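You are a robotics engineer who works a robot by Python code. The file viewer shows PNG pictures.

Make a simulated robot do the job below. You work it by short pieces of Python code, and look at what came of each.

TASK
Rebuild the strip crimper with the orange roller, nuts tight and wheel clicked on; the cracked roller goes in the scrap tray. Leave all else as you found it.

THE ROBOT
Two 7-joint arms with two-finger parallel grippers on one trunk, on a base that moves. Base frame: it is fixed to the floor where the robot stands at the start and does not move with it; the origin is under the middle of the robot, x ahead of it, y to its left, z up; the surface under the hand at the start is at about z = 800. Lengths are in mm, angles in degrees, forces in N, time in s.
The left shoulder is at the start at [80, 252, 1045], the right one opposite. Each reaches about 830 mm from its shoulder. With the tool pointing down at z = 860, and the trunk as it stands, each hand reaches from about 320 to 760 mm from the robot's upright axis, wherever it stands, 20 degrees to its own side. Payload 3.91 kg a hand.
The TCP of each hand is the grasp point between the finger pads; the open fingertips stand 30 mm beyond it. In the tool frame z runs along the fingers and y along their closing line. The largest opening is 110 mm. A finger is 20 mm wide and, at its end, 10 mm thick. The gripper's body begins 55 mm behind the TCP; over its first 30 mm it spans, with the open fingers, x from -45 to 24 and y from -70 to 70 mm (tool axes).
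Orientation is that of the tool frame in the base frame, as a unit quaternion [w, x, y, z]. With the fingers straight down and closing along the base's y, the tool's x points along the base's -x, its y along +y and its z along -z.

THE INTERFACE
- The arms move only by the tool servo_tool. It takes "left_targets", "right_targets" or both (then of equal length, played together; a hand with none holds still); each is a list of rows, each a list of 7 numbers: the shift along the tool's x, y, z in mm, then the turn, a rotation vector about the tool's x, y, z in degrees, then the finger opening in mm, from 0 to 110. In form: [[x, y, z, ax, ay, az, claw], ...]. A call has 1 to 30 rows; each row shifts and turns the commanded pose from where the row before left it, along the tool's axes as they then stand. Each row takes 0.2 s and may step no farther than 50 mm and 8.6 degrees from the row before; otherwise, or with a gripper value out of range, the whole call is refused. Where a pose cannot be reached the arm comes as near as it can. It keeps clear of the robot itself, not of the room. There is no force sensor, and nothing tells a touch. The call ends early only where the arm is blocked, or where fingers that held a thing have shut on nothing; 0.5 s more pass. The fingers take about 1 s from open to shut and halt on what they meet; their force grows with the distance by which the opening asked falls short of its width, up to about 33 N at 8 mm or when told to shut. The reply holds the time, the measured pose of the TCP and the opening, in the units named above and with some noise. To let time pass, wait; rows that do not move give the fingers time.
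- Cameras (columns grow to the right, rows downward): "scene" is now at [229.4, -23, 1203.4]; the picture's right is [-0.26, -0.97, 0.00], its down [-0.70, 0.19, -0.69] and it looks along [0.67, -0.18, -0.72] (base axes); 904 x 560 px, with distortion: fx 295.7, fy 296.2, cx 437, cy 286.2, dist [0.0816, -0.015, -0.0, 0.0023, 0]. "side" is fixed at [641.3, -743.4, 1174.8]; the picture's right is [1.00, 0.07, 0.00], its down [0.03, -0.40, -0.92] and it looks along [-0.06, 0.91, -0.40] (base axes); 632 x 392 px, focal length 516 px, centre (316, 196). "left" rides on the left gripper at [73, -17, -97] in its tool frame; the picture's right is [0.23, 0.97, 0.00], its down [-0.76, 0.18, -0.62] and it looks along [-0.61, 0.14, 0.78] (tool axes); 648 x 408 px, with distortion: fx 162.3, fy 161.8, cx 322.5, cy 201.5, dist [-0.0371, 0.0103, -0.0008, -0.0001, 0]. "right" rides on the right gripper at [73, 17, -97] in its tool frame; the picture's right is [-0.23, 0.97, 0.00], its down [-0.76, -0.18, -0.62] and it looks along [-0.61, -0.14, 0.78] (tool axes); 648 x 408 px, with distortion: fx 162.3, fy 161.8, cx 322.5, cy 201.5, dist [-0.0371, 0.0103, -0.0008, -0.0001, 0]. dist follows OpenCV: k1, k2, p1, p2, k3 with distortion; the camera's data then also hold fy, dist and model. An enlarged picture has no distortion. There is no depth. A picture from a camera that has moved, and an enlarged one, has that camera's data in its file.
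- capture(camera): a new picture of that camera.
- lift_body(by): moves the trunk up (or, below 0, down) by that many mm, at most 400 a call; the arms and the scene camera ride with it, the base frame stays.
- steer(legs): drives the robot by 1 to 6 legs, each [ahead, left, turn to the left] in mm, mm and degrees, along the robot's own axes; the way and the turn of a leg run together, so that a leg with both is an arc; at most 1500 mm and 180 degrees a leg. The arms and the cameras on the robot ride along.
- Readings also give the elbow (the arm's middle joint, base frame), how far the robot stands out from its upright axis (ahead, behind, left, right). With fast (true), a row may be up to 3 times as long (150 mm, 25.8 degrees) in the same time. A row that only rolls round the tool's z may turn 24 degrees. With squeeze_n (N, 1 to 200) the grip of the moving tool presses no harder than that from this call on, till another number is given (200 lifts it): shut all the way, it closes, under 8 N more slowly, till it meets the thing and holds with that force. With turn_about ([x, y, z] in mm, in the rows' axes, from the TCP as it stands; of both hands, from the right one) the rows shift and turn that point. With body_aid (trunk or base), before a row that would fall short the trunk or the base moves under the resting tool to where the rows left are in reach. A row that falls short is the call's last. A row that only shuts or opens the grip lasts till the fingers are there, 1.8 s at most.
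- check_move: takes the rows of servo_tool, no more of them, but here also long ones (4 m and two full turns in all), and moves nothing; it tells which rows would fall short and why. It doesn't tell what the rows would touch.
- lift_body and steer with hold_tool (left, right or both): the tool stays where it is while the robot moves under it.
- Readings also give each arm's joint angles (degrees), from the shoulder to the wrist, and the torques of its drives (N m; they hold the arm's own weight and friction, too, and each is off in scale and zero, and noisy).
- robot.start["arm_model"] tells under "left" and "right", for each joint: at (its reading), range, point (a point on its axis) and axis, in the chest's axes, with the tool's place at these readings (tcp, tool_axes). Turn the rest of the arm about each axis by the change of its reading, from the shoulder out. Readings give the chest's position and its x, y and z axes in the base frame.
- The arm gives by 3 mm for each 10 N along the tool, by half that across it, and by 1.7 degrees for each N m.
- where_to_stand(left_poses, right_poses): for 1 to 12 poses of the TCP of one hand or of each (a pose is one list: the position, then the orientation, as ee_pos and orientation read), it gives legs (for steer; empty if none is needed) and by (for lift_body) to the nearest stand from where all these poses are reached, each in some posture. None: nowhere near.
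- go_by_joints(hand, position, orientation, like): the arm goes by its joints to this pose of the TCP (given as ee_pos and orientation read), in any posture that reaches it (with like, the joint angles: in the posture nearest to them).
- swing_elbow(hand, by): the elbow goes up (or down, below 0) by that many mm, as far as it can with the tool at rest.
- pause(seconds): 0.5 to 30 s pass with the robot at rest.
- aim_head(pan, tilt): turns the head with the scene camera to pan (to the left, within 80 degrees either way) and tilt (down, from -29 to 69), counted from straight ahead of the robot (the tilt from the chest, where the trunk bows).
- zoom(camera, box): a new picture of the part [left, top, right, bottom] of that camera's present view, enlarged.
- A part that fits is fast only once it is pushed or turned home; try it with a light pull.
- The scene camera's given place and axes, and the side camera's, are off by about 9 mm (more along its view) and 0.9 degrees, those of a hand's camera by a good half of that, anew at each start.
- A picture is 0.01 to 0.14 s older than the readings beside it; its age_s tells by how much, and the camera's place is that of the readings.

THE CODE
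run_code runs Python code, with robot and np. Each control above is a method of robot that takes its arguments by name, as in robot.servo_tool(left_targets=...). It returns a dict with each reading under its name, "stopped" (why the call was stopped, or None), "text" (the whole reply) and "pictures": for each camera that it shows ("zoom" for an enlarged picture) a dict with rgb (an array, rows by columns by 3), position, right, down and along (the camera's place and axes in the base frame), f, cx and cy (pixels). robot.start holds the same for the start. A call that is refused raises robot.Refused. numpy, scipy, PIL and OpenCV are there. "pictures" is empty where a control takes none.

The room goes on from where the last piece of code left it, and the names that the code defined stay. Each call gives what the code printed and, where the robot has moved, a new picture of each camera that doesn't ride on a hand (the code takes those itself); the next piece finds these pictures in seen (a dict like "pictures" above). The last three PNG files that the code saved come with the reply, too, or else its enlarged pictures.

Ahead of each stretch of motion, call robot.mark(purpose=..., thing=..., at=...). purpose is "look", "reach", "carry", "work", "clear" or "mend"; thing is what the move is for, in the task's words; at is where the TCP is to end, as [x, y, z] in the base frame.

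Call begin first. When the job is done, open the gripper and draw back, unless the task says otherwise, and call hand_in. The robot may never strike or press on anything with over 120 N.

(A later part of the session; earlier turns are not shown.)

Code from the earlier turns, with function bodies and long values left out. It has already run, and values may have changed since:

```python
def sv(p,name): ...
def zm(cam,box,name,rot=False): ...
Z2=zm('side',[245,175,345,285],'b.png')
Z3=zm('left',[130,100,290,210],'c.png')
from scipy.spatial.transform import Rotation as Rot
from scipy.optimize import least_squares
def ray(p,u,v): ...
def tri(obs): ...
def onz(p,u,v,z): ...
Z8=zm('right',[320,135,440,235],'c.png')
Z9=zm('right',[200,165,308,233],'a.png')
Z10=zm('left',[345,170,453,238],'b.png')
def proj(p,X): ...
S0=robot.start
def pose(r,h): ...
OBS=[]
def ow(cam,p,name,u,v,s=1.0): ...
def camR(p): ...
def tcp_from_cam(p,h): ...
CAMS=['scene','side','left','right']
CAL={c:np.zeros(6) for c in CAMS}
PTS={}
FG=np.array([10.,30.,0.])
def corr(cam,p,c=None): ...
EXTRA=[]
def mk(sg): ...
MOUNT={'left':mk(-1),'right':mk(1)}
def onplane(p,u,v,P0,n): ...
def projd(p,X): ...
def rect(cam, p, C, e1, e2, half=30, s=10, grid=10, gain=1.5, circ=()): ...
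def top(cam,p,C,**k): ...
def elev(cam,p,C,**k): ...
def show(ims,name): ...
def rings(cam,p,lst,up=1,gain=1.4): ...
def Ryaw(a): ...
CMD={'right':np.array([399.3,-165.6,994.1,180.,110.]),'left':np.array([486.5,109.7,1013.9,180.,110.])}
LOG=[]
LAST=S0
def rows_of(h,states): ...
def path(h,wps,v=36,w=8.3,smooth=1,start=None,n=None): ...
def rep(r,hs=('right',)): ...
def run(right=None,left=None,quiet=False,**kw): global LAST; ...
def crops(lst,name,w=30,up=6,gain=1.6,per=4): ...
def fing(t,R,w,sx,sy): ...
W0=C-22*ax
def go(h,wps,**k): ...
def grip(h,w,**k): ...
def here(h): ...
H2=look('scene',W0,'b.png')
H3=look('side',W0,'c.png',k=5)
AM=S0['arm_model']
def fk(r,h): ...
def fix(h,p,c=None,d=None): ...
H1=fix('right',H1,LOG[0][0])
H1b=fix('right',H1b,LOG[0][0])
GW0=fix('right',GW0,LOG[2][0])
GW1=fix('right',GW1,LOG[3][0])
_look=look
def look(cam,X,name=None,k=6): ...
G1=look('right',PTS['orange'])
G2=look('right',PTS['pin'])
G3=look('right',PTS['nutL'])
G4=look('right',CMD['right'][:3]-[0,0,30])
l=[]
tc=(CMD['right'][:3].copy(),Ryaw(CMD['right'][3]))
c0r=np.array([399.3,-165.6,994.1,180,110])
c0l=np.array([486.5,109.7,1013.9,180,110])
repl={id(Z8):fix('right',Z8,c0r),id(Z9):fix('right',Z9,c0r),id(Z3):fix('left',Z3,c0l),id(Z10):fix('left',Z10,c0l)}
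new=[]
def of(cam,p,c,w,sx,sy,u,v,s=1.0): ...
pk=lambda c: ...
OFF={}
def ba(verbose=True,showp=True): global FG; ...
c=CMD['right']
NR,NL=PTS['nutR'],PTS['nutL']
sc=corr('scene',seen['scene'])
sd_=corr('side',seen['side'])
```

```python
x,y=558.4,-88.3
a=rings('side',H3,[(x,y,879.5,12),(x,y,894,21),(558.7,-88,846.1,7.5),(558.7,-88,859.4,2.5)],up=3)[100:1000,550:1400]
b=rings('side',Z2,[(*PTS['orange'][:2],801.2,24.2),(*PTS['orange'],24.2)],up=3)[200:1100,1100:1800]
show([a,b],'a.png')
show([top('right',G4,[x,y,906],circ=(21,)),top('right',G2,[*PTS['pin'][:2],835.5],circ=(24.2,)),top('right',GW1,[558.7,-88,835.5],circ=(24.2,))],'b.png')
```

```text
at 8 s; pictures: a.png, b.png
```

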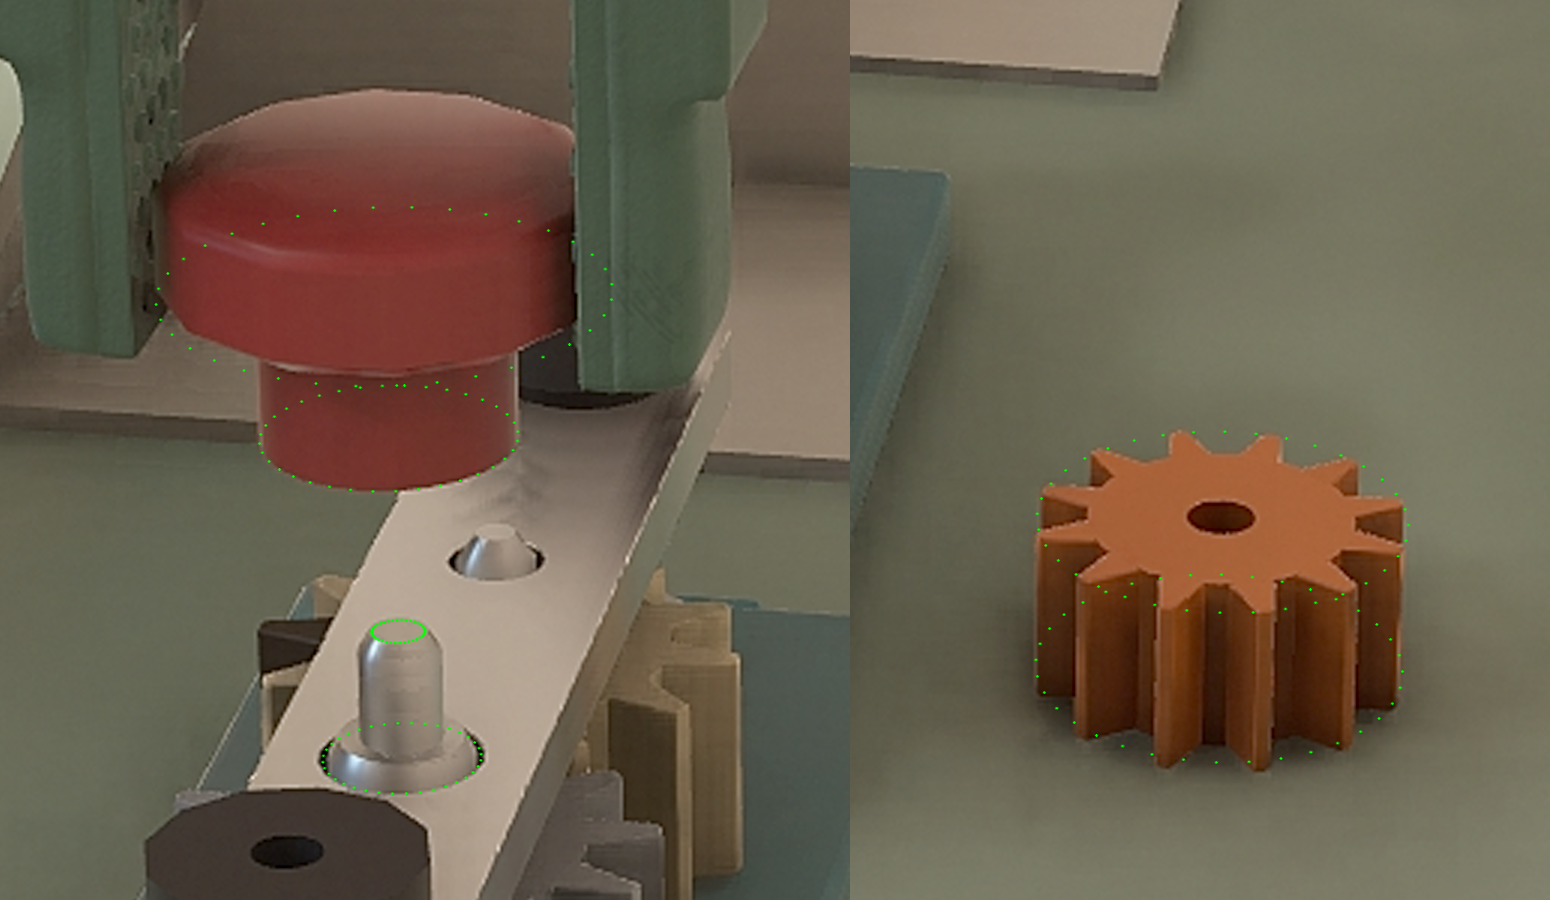

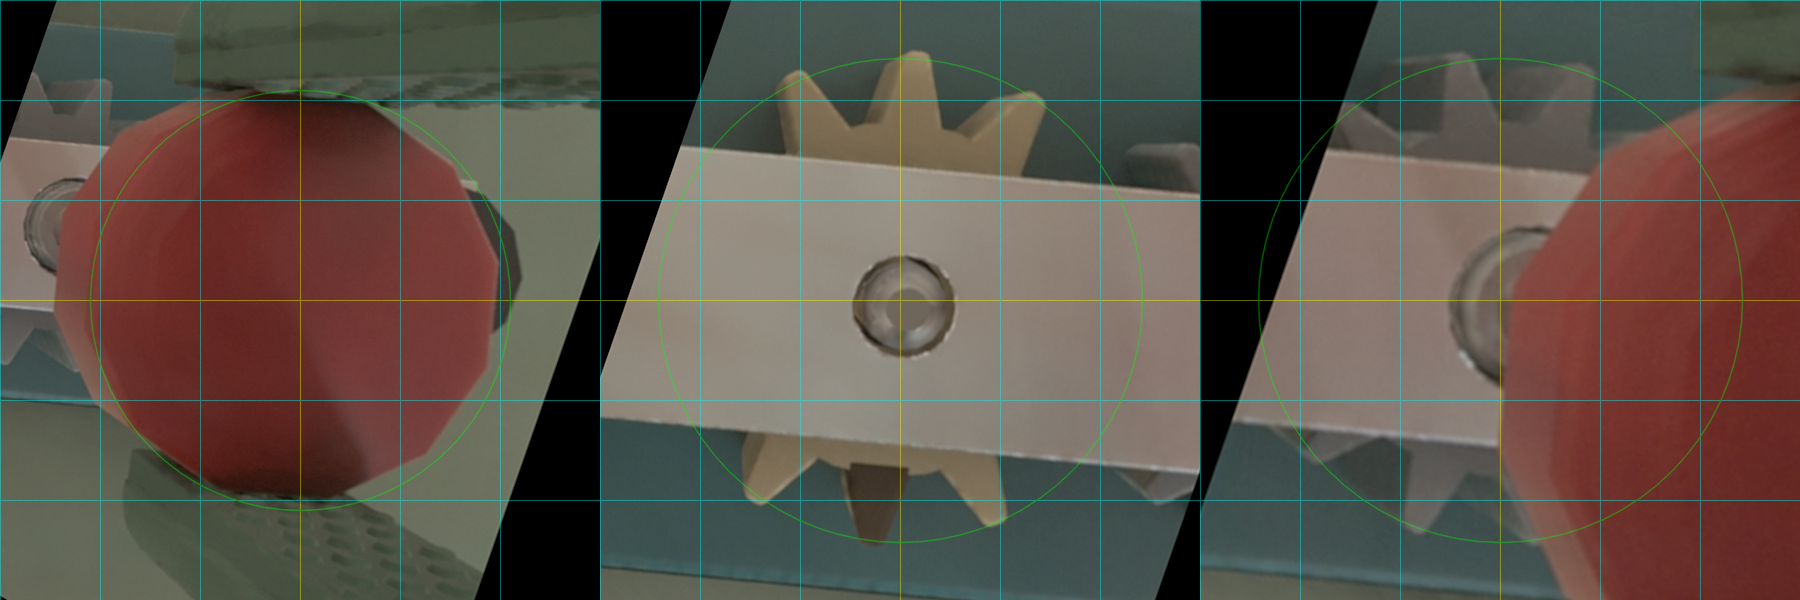

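```python
PW=np.array([535,-285,842.0,-6.5])
robot.mark(purpose='carry',thing='wheel',at=PW[:3].tolist())
go('right',[(548,-180,921,40,0),(535,-285,880,-6.5,0),(535,-285,850,-6.5,0),(*PW,0)],v=[36,36,18,5])
A1=look('side',[535,-285,825],'a.png');A2=look('right',[535,-285,825],'b.png',k=4)
print(LAST['text'])
```

```text
right t 11.5 cmd [ 535.  -285.   842.    -6.5    0. ] err [-0.4  1.4  1.4] rot [-0.12 -0.11  0.19] w 40.1 stop None
    q [126.2, 51.6, -96.3, 100.4, -89.0, 85.8, 55.0] tau [15.4, -3.7, 9.58, 0.0, -0.11, -0.23, 0.0]
time_s: 11.5
left_ee_pos: [486.5, 110.6, 1012.9]
left_orientation: [0.0, 0.0, 1.0, 0.0]
left_gripper_width: 110.0
left_joint angles: [125.2, 25.6, -64.9, 99.8, -83.4, 115.2, -103.9]
left_joint torques: [19.72, 1.73, 8.77, -1.17, 0.38, 0.18, -0.19]
left_elbow: [392.5, 368.5, 1069.9]
right_ee_pos: [534.6, -283.6, 843.4]
right_orientation: [0.001, 0.998, -0.055, 0.001]
right_gripper_width: 40.1
right_joint angles: [126.2, 51.6, -96.3, 100.4, -89.0, 85.8, 55.0]
right_joint torques: [15.4, -3.7, 9.58, 0.0, -0.11, -0.23, 0.0]
right_elbow: [311.2, -489.6, 1054.4]
right joints allow a turn about the tool's z of: [110.0, -220.0]
trunk travel left (down, up): [-307.0, 208.0]
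robot x, y, heading: [3.6, -0.8, 0.3]
stands out: [633.0, 314.0, 444.0, 565.0]
chest position: [63.0, -0.4, 1056.4]
chest axes: [[0.8369, 0.0, -0.5474], [0.0, 1.0, 0.0001], [0.5474, 0.0, 0.8369]]
head pan, tilt: [-15.0, 46.4]
at 12 s; pictures: scene, side, a.png, b.png
```

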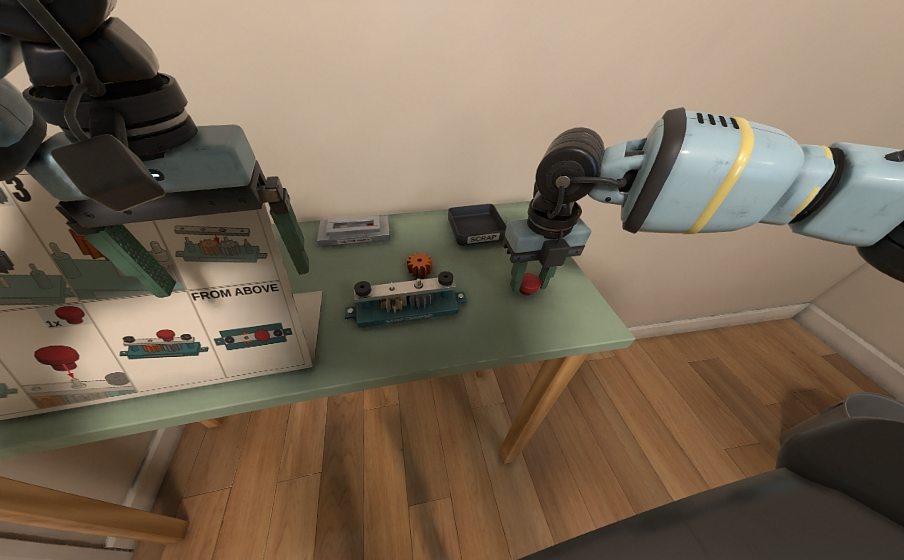

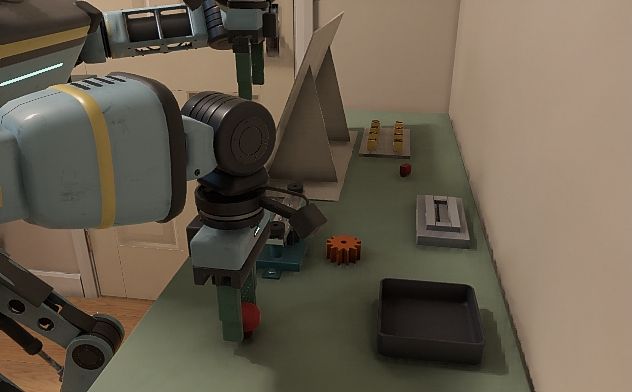

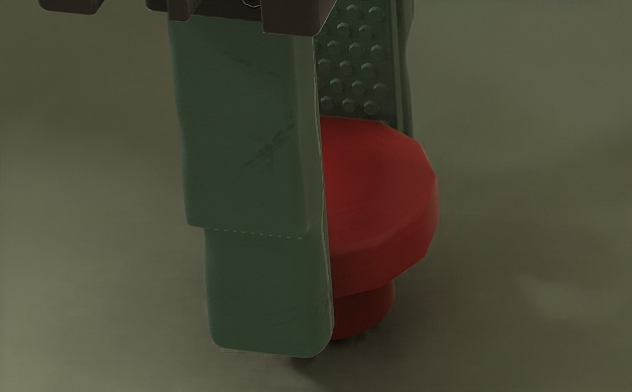

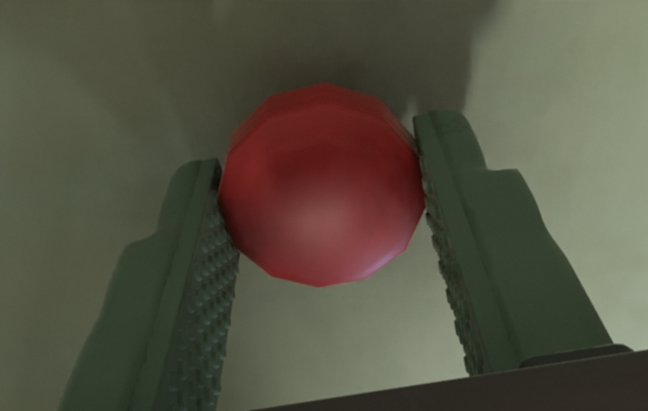

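```python
robot.mark(purpose='clear',thing='wheel',at=[535,-285,875])
grip('right',54,quiet=True)
A3=look('right',[535,-285,825],k=4)
robot.mark(purpose='reach',thing='right nut',at=[NR[0],NR[1],879])
go('right',[(535,-285,880,-12,54),(541,-240,908,-38,48),(NR[0],NR[1],908,-80.3,40),(NR[0],NR[1],895,-80.3,40)],v=[22,36,30,9])
B1=look('right',NR,'a.png');B2=look('scene',NR,'b.png');B3=look('side',NR,'c.png')
```

```text
right t 15.2 cmd [ 554.43 -133.8   895.    -80.3    40.  ] err [-0.83 -0.3   0.5 ] rot [-0.25  0.06  0.12] w 41.1 stop None
    q [132.1, 29.3, -95.8, 91.3, -82.4, 88.6, 141.7] tau [17.5, -2.28, 9.38, -1.04, -0.12, -0.28, -0.06]
at 15 s; pictures: scene, side, a.png, b.png, c.png
```

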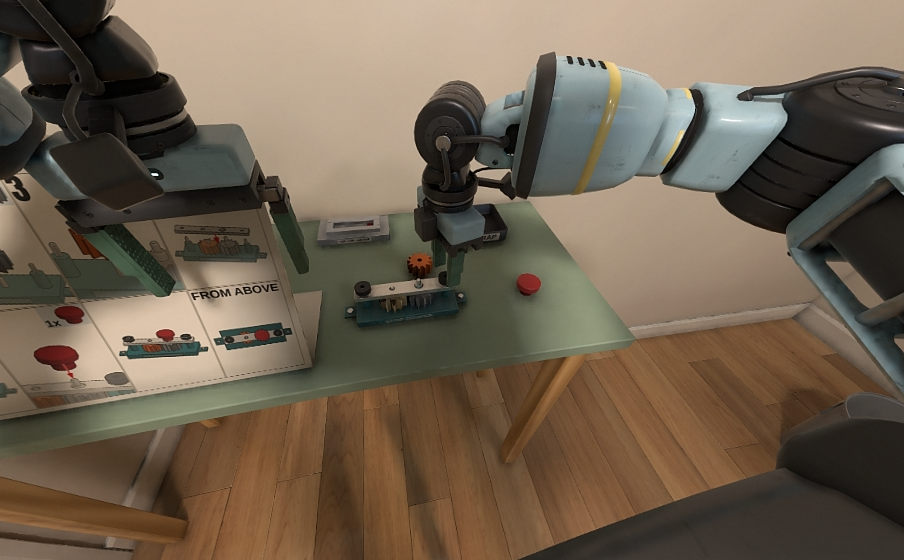

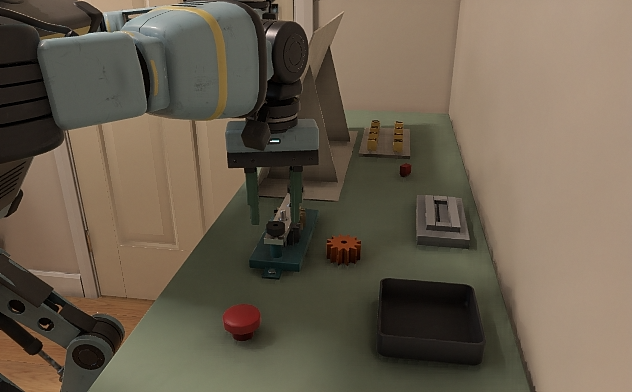

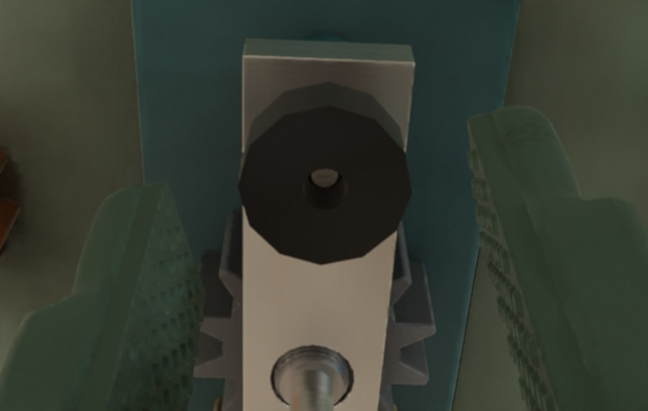

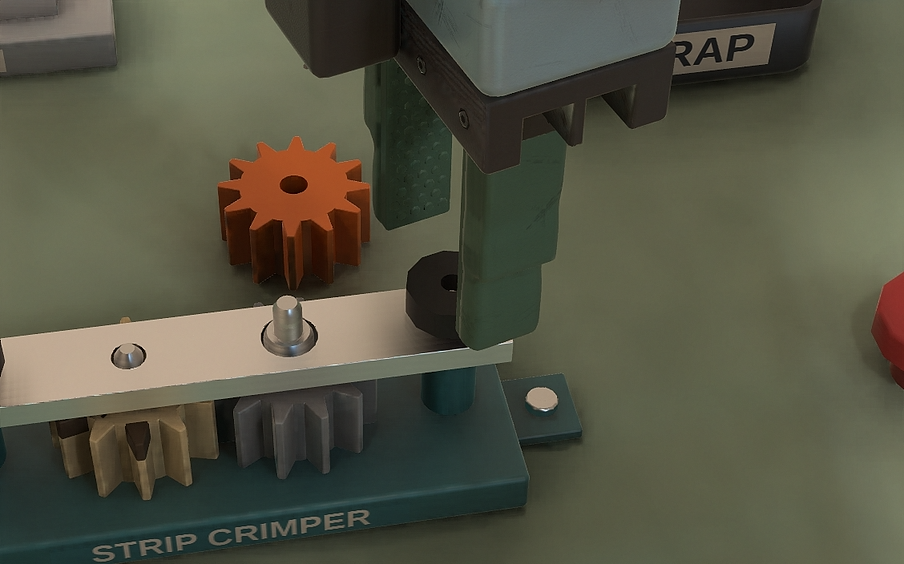

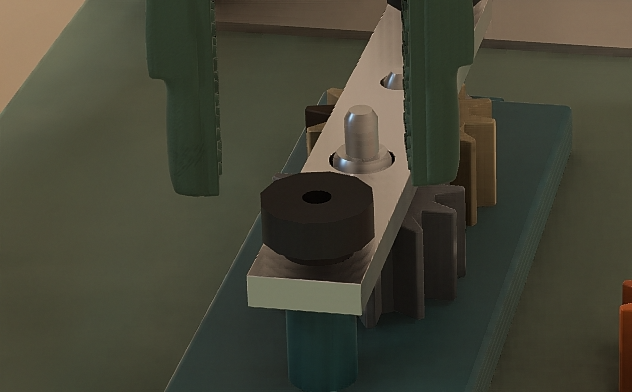

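```python
B4=look('right',PTS['orange']);B5=look('right',PTS['pin'])
l=[]
for c,p,n in (('right',B1,'nutR'),('right',B1,'barNR'),('right',B1,'barFR'),('right',B4,'orange'),('right',B5,'shaft'),('scene',B2,'orange'),('scene',B2,'shaft'),('side',B3,'nutR')): l.append((p,*proj(corr(c,p),PTS[n]).round()))
tc=(CMD['right'][:3].copy(),Ryaw(CMD['right'][3]))
for c,p,sx,sy in(('right',B1,1,1),('right',B1,1,-1),('right',B1,-1,1),('right',B1,-1,-1),('side',B3,1,1),('side',B3,1,-1),('scene',B2,1,-1),('scene',B2,-1,-1)): l.append((p,*proj(corr(c,p),fing(*tc,41.1,sx,sy)).round()))
crops(l,'a.png',gain=2)
```

```text
at 15 s; pictures: a.png
```

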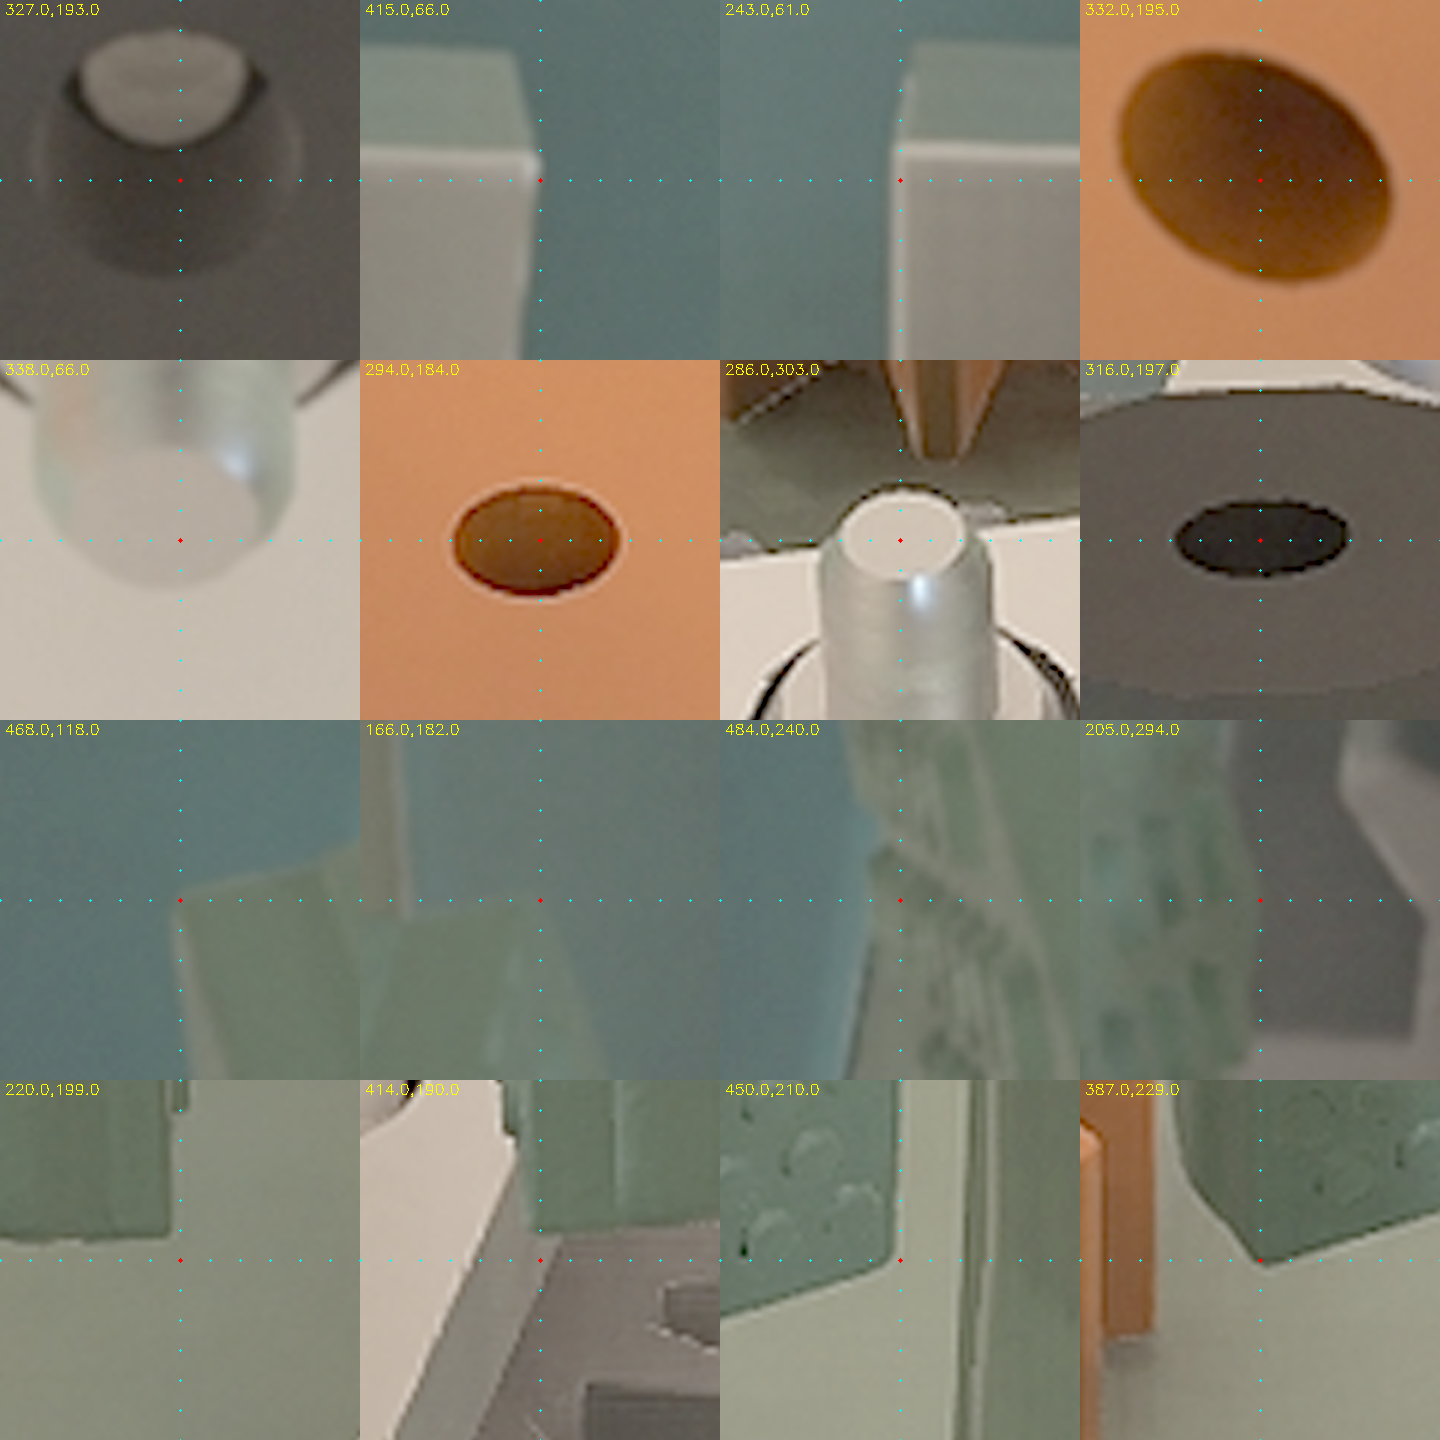

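```python
c=CMD['right']
ow('right',B1,'nutR',324.8,188.5);ow('right',B1,'barNR',415,61,1.5);ow('right',B1,'barFR',242,55,1.5);ow('right',B4,'orange',331.3,192.7);ow('right',B5,'shaft',335.7,62.3)
ow('scene',B2,'orange',293.3,184.2,.7);ow('scene',B2,'shaft',286.7,302.2,.7);ow('side',B3,'nutR',316.2,196.8,.7)
of('right',B1,c,41.1,1,1,467.5,118,1.5);of('right',B1,c,41.1,1,-1,165,182.3,1.5);of('side',B3,c,41.1,1,1,218.5,195.3);of('side',B3,c,41.1,1,-1,412.7,186)
of('scene',B2,c,41.1,1,-1,448.5,211.3);of('scene',B2,c,41.1,-1,-1,387.7,230.3)
ba()
NR,NL=PTS['nutR'],PTS['nutL']
def intool(p,u,v,ztool,h='right'):
    q=corr(h,fix(h,p,np.zeros(5)));return Ryaw(0).T@onz(q,u,v,-ztool)
print(intool(B1,324.8,188.5,895+OFF[pk(c)][2]-NR[2]))
```

```text
cost 26.00222315863471 FG [ 9.61 29.98  0.89]
scene [ 0.43  5.98 -3.63  0.03  0.97  0.2 ]
side [ 5.68  0.68  0.27 -0.31  0.38  0.2 ]
left [ 1.49 -1.97  4.71 -0.02 -0.01 -0.28]
right [-3.26  5.44  6.51  0.42  0.23 -0.27]
barFR [ 566.17 -150.08  846.06] [0.36 0.42 0.57]
barNL [555.99  17.32 846.05] [0.69 0.53 0.58]
barNR [ 540.27 -147.77  846.05] [0.34 0.38 0.55]
nutL [567.37   0.99 859.3 ] [0.39 0.45 0.5 ]
nutR [ 554.52 -134.07  859.27] [0.28 0.33 0.45]
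orange [ 645.97 -109.73  823.22] [0.44 0.41 0.64]
pin [562.96 -44.1  849.3 ] [0.31 0.36 0.5 ]
screwL [569.89  30.32 806.07] [0.79 0.59 0.71]
screwR [ 552.   -162.97  806.07] [0.49 0.48 0.68]
shaft [558.88 -88.27 859.44] [0.3  0.35 0.49]
(486.5, 109.7, 1013.9, 180.0, 110.0) [ 0.31  0.03 -0.57 -0.02 -0.05 -0.11]
(399.3, -165.6, 994.1, 180.0, 110.0) [ 0.1   0.01  0.08  0.01  0.   -0.01]
(558.9, -87.4, 914.0, 83.5, 62.0) [ 0.21  0.96 -0.48  0.07 -0.02  0.06]
(558.6, -89.7, 921.0, 83.5, 0.0) [-0.23 -0.7  -0.09 -0.    0.01  0.03]
(558.6, -89.7, 889.0, 83.5, 0.0) [ 0.07 -0.44  0.35 -0.03 -0.    0.  ]
(554.43, -133.8, 895.0, -80.3, 40.0) [-0.25  0.26  0.28  0.    0.01 -0.01]
[ 0.63 -0.25 36.01]
at 15 s; pictures: none, as the robot has not moved
```

```python
def roll(h,to,w=23,**k):
    s=CMD[h].copy();s[3]=to;st=path(h,[s],w=w,smooth=k.pop('smooth',1.3))
    for x in st: x[:3]=CMD[h][:3];x[4]=CMD[h][4]
    return run(**{h:st},**k)
go('right',[(554.7,-134.2,879,-80.3,36)],v=9)
N0=look('right',NR)
grip('right',0);N1=look('right',NR);S1=look('side',NR)
robot.mark(purpose='work',thing='right nut',at=[554.7,-134.2,879])
roll('right',219.7,w=20,smooth=2.5)
N2=look('right',NR);S2=look('side',NR);C2=look('scene',NR,'c.png')
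show([N0['rgb'],N1['rgb'],N2['rgb']],'a.png');show([S1['rgb'],S2['rgb']],'b.png')
```

```text
right t 16.3 cmd [ 554.7 -134.2  879.   -80.3   36. ] err [ 0.3 -2.   0.2] rot [-0.25  0.06  0.12] w 36.3 stop None
    q [130.6, 29.4, -96.5, 91.4, -83.7, 87.2, 141.6] tau [17.34, -2.67, 9.24, -0.62, -0.09, -0.15, 0.0]
right t 16.9 cmd [ 554.7 -134.2  879.   -80.3    0. ] err [ 0.  -2.   0.6] rot [-0.25  0.06  0.12] w 23.8 stop None
    q [130.6, 29.4, -96.4, 91.3, -83.6, 87.3, 141.6] tau [17.88, -3.1, 9.65, -1.33, -0.3, -0.25, 0.03]
right t 21.2 cmd [ 554.7 -134.2  879.   219.7    0. ] err [-0.7  1.2  1.3] rot [0.11 0.04 0.07] w 23.5 stop None
    q [126.1, 29.8, -89.8, 91.4, -87.3, 91.5, -158.1] tau [16.74, -2.07, 8.82, -1.73, -0.79, -0.09, -0.13]
at 21 s; pictures: scene, side, c.png, a.png, b.png
```

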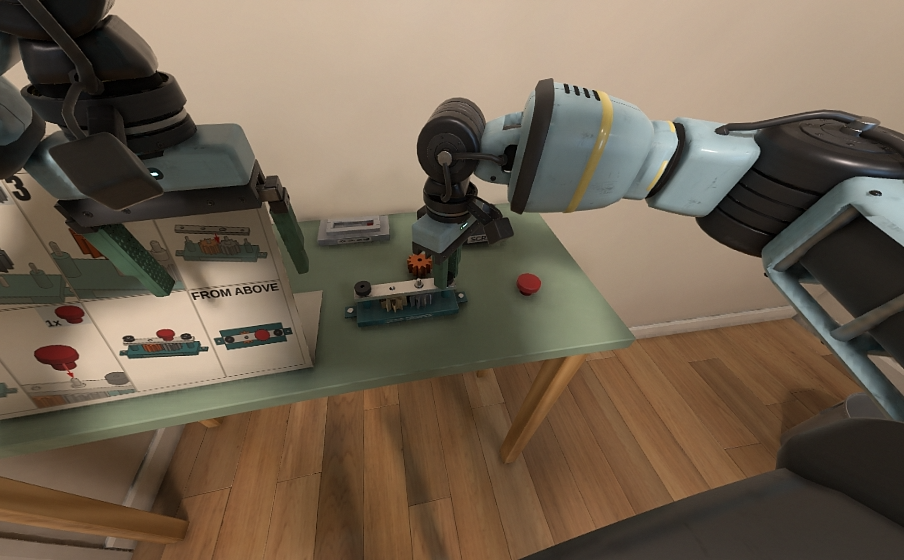

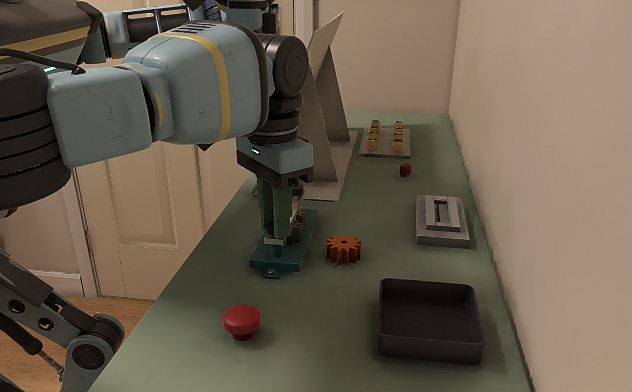

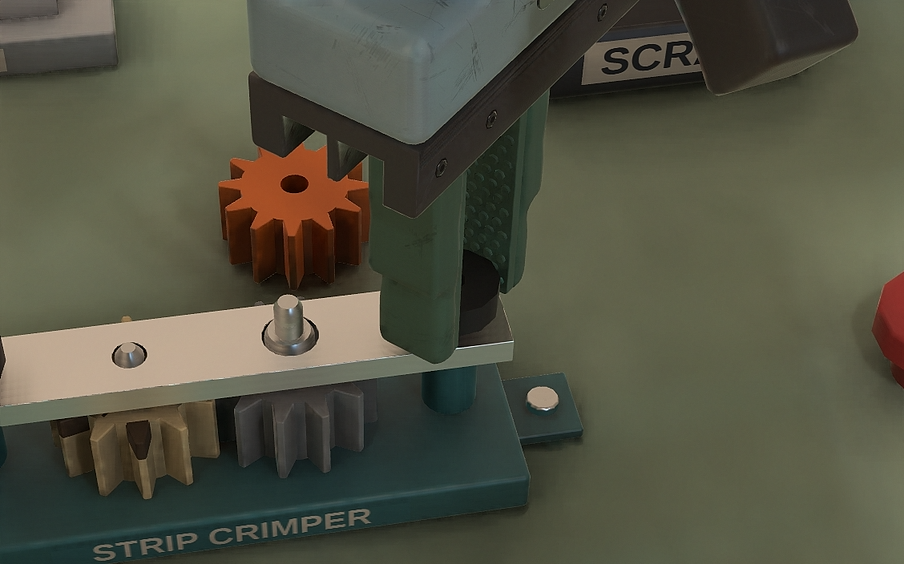

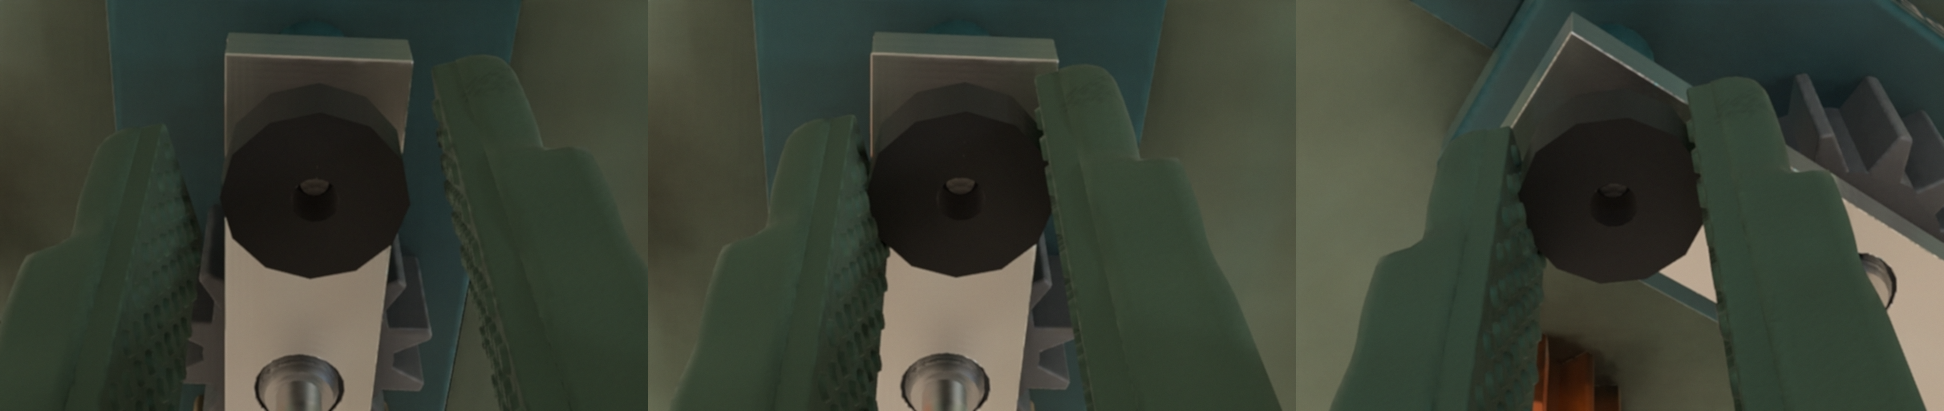

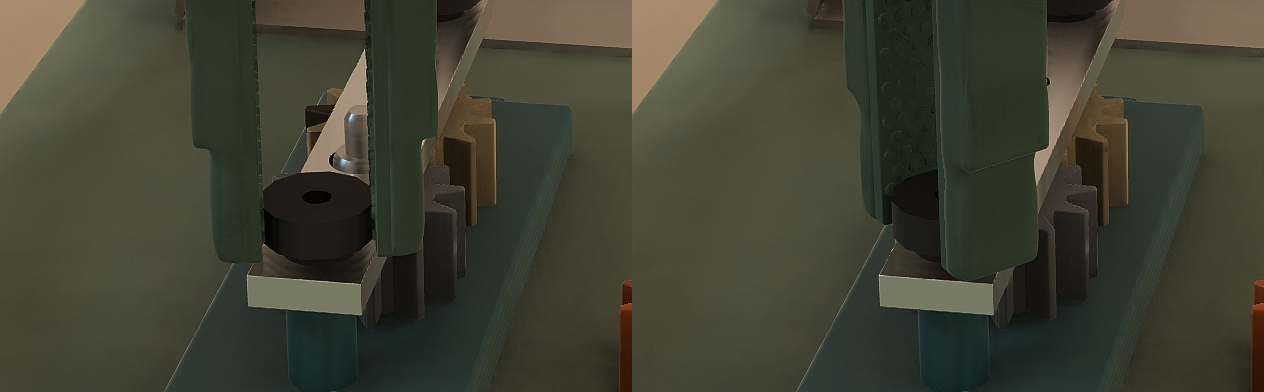

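```python
from scipy.ndimage import map_coordinates,gaussian_filter
from scipy.optimize import minimize
def nutmodel(ph):
    a=np.radians(np.arange(0,360,10));Pn=[np.c_[np.cos(a),np.sin(a)]];Pp=[3.3*Pn[0]]
    for k in range(12):
        b=np.radians(ph+30*k);n=np.array([np.cos(b),np.sin(b)]);t=np.array([-n[1],n[0]])
        Pp.append(np.array([12.56*n+s*t for s in(-2.6,-1.3,0,1.3,2.6)]));Pn.append(np.tile(n,(5,1)))
    return np.vstack(Pp),np.vstack(Pn)
def edgefit(q,model,x0,free,rng,sig=1.0,cap=.12):
    g=[gaussian_filter(np.log(q['rgb'][...,i]+8.),sig) for i in range(3)]
    def score(x):
        P,Nn=model(x[3]);P3=np.c_[P,np.zeros(len(P))]+x[:3]
        uv=proj(q,P3);tn=proj(q,P3+np.c_[-Nn[:,1],Nn[:,0],np.zeros(len(P))]*.1)-uv;tn/=np.linalg.norm(tn,axis=1)[:,None];n=np.c_[tn[:,1],-tn[:,0]]
        a,b=(uv+n).T[::-1],(uv-n).T[::-1]
        d=np.sqrt(sum((map_coordinates(c,a,order=1,mode='nearest')-map_coordinates(c,b,order=1,mode='nearest'))**2 for c in g)/3)
        return -np.mean(np.log1p(d/cap))
    import itertools
    x0=np.array(x0,float)
    def full(y): x=x0.copy();x[free]=y;return x
    grid=[x0[i]+np.arange(-r_,r_+1e-6,.4 if i<3 else 5) for i,r_ in zip(free,rng)]
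    y=np.array(min(itertools.product(*grid),key=lambda y:score(full(y))))
    sim=np.vstack([y]+[y+np.eye(len(y))[j]*(.2 if i<3 else 3) for j,i in enumerate(free)])
    s=minimize(lambda y:score(full(y)),y,method='Nelder-Mead',options=dict(initial_simplex=sim,xatol=.01,fatol=1e-4))
    return full(s.x),round(-s.fun,2)
def nut_in_hand(p,zt,z_free=False):
    # result in a frame that rides with the tool: x = tool x, y = -tool y, z up
    q=corr('right',fix('right',p,np.zeros(5)))
    x,s=edgefit(q,nutmodel,[0,0,-zt,0],[0,1,3],[3.2,2,10])
    if z_free: x,s=edgefit(q,nutmodel,x,[0,1,2,3],[0,0,0,0])
    return x,s
def nut_z(cam,p,XY,z0,ph=9.7,r=2.4):
    return edgefit(corr(cam,p),nutmodel,[XY[0],XY[1],z0,ph],[2],[r])
for p in(B3,S1,S2): print(nut_z('side',p,NR,860))
for p in(B2,C2): print(nut_z('scene',p,NR,860))
for p,z in((B1,36),(N0,20),(N1,20),(N2,20)): print(nut_in_hand(p,z),nut_in_hand(p,z,True))
```

```text
(array([ 554.52, -134.07,  859.33,    9.7 ]), np.float64(1.58))
(array([ 554.52, -134.07,  859.32,    9.7 ]), np.float64(1.53))
(array([ 554.52, -134.07,  860.12,    9.7 ]), np.float64(0.52))
(array([ 554.52, -134.07,  859.6 ,    9.7 ]), np.float64(0.97))
(array([ 554.52, -134.07,  860.29,    9.7 ]), np.float64(0.52))
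(array([  0.57,   0.28, -36.  ,   0.14]), np.float64(1.18)) (array([  0.62,   0.27, -35.89,   0.27]), np.float64(1.18))
(array([ -1.39,  -0.23, -20.  ,   0.29]), np.float64(1.1)) (array([ -0.96,  -0.36, -19.25,   0.37]), np.float64(1.13))
(array([ -1.12,   0.  , -20.  ,   1.12]), np.float64(1.08)) (array([ -1.06,  -0.  , -19.9 ,   1.02]), np.float64(1.08))
(array([ -0.24,   0.02, -20.  ,  -6.08]), np.float64(0.96)) (array([ -0.21,   0.01, -19.95,  -6.11]), np.float64(0.96))
at 21 s; pictures: none, as the robot has not moved
```

```python
def roll(h,to,w=23,smooth=1.6,d0=(0,0,0),d1=(0,0,0),**k):
    s=CMD[h].copy();s[3]=to;st=path(h,[s],w=w,smooth=smooth)
    for x in st: x[:3]=CMD[h][:3]+d0;x[4]=CMD[h][4]
    st[-1][:3]+=d1
    return run(**{h:st},**k)
PIC=[]
def meas(N,z0,ph):
    a=look('right',[N[0],N[1],z0]);b=look('side',N);c=look('scene',N);PIC.append((a,b,c))
    zs=nut_z('side',b,N,z0,ph);zc=nut_z('scene',c,N,z0,ph);ih=nut_in_hand(a,CMD['right'][2]-z0,True)
    print('  z side %.2f (%.2f) scene %.2f (%.2f)'%(zs[0][2],zs[1],zc[0][2],zc[1]),'in hand',ih[0],ih[1],'w',LAST['right_gripper_width'],'err',np.array(LAST['right_ee_pos'])-CMD['right'][:3],'tau7',LAST['right_joint torques'][6])
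    return zs[0][2],zc[0][2],ih[0]
def showlast(n=2):
    for i,nm in enumerate('abc'): show([(255*(p[i]['rgb']/255.)**.65).astype(np.uint8) for p in PIC[-n:]],nm+'.png')
z=860.1
for a0 in(-86.4,-104):
    grip('right',34,quiet=True)
    roll('right',a0,d0=(0,0,.85),quiet=True)
    grip('right',0,quiet=True);meas(NR,z,a0)
    roll('right',226);z+=(226-a0)/360;meas(NR,z,16)
showlast()
```

```text
z side 860.14 (1.49) scene 860.24 (0.40) in hand [ -0.46   0.09 -20.92   1.29] 1.0 w 23.4 err [-0.3  -0.7   1.05] tau7 -0.11
right t 29.4 cmd [ 554.7  -134.2   879.85  226.      0.  ] err [-0.6   1.3   3.05] rot [0.02 0.26 0.41] w 23.6 stop None
    q [126.3, 29.7, -90.0, 91.3, -87.1, 91.5, -164.7] tau [15.86, -2.05, 8.97, -1.09, -0.7, -0.37, -0.09]
  z side 860.97 (0.71) scene 861.01 (0.39) in hand [ -0.31   0.02 -20.58   1.5 ] 1.06 w 23.6 err [-0.6   1.3   3.05] tau7 -0.09
  z side 861.01 (1.26) scene 861.13 (0.29) in hand [ -0.31   0.06 -20.85   1.66] 1.11 w 24.3 err [-0.8  0.   1.7] tau7 -0.15
right t 38.1 cmd [ 554.7 -134.2  880.7  226.     0. ] err [-0.4 -0.8  1.9] rot [-0.21 -0.09  0.26] w 24.2 stop None
    q [126.7, 29.6, -90.1, 91.5, -87.1, 91.6, -164.4] tau [17.47, -0.83, 7.91, -0.69, -0.79, 0.35, -0.14]
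  z side 861.89 (0.72) scene 861.99 (0.46) in hand [ -0.09   0.03 -20.51   1.16] 1.11 w 24.2 err [-0.4 -0.8  1.9] tau7 -0.14
at 38 s; pictures: scene, side, a.png, b.png, c.png
```

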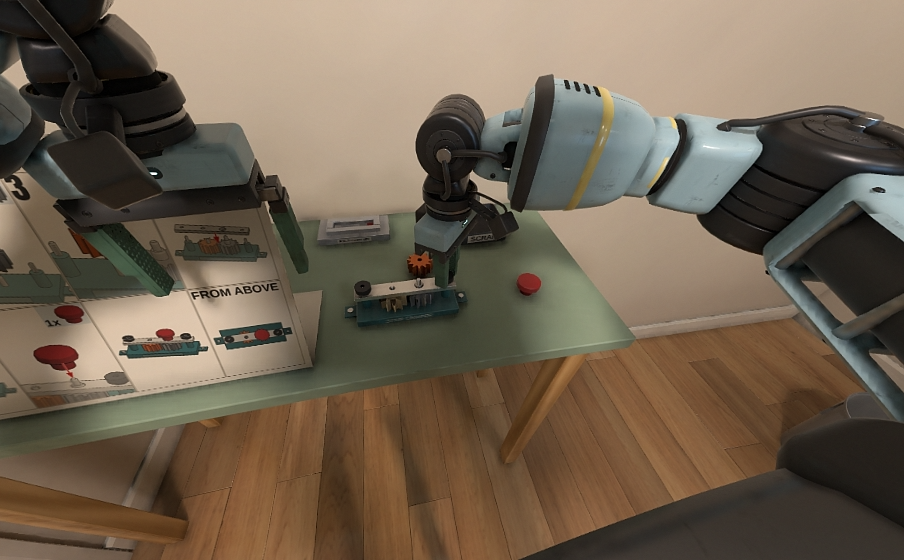

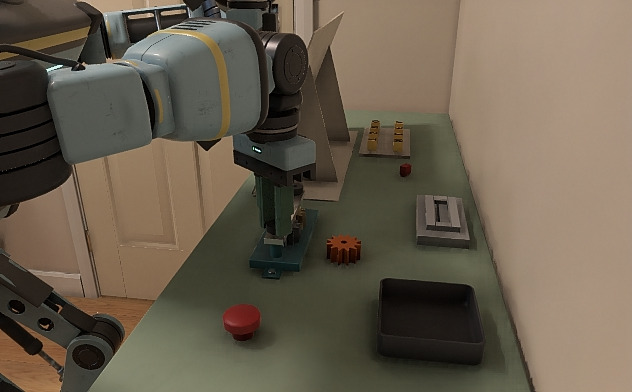

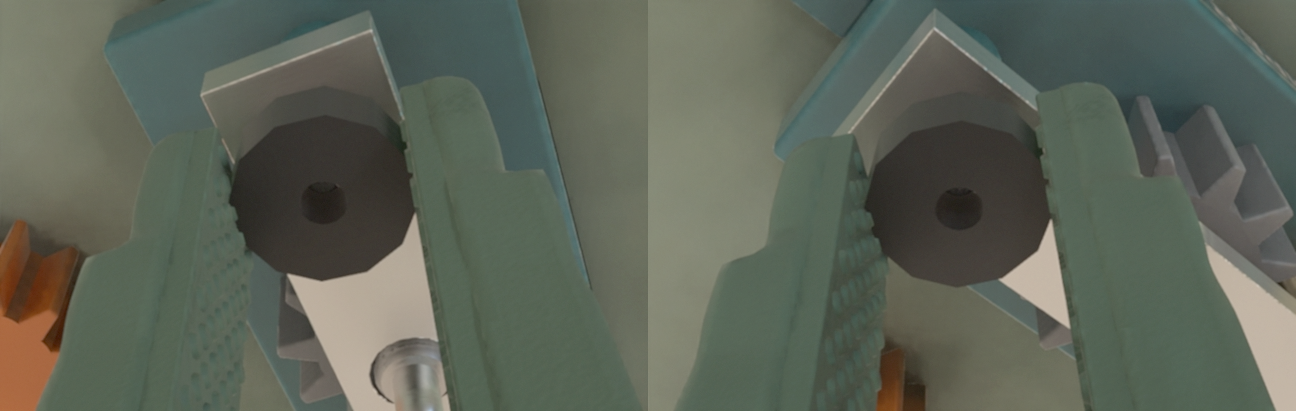

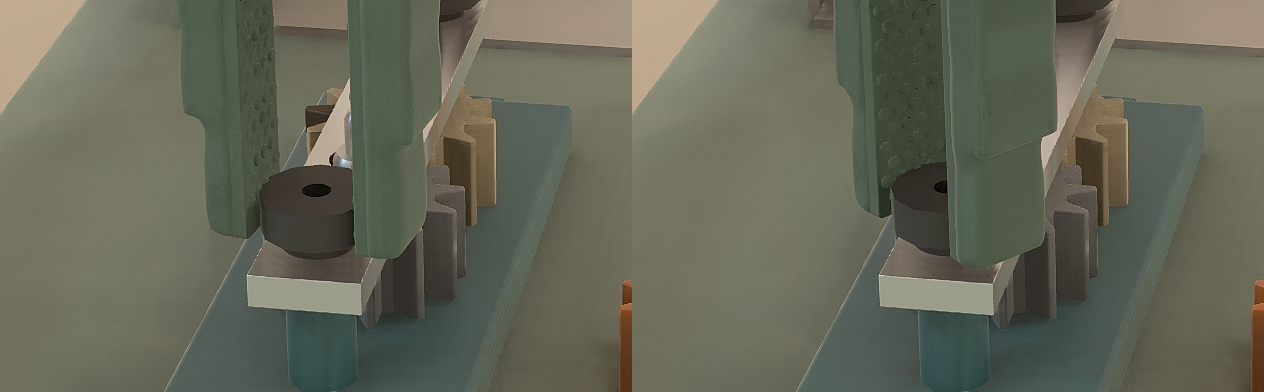

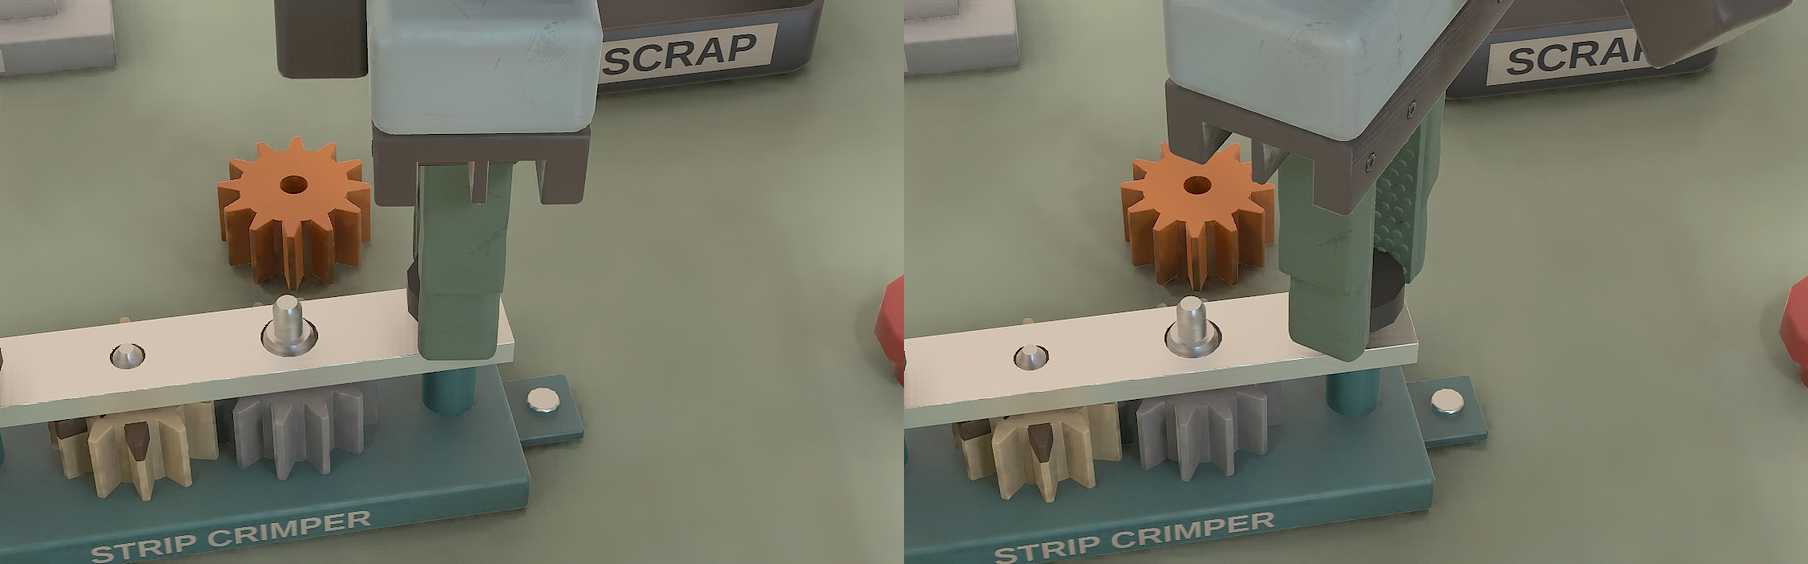

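```python
z=861.89;dz=.5
for i in range(4):
    grip('right',34,quiet=True)
    roll('right',-104,d0=(0,0,dz),quiet=True)
    grip('right',0,quiet=True);z0=meas(NR,z,16)[0]
    if abs(z0-z)>.3: print('changed on release');break
    roll('right',226,d0=(0,0,1.2),d1=(0,0,1.6),quiet=True);z=meas(NR,z0+1.9,16)[0];dz=-1.9
    print('stroke',i,'rise',z-z0,CMD['right'])
    if abs(z-z0-.9)>.25: break
showlast()
```

```text
z side 861.92 (1.29) scene 862.11 (0.31) in hand [ -0.72   0.08 -19.85   0.77] 1.24 w 25.1 err [-0.4 -0.5  0.8] tau7 -0.16
  z side 862.86 (0.72) scene 863.17 (0.42) in hand [ -0.64   0.1  -19.78   1.42] 1.24 w 25.1 err [-0.4  0.5 -1.7] tau7 -0.13
stroke 0 rise 0.943749999999909 [ 554.7 -134.2  884.   226.     0. ]
  z side 862.86 (1.29) scene 862.91 (0.30) in hand [ -0.64   0.02 -20.21   3.5 ] 1.22 w 23.6 err [-0.9 -0.4  1.1] tau7 -0.06
  z side 865.27 (0.56) scene 866.23 (0.43) in hand [ -0.44   0.04 -20.21   4.22] 1.21 w 23.5 err [-0.5 -0.1  1.6] tau7 -0.02
stroke 1 rise 2.412499999999909 [ 554.7 -134.2  884.9  226.     0. ]
at 56 s; pictures: scene, side, a.png, b.png, c.png
```

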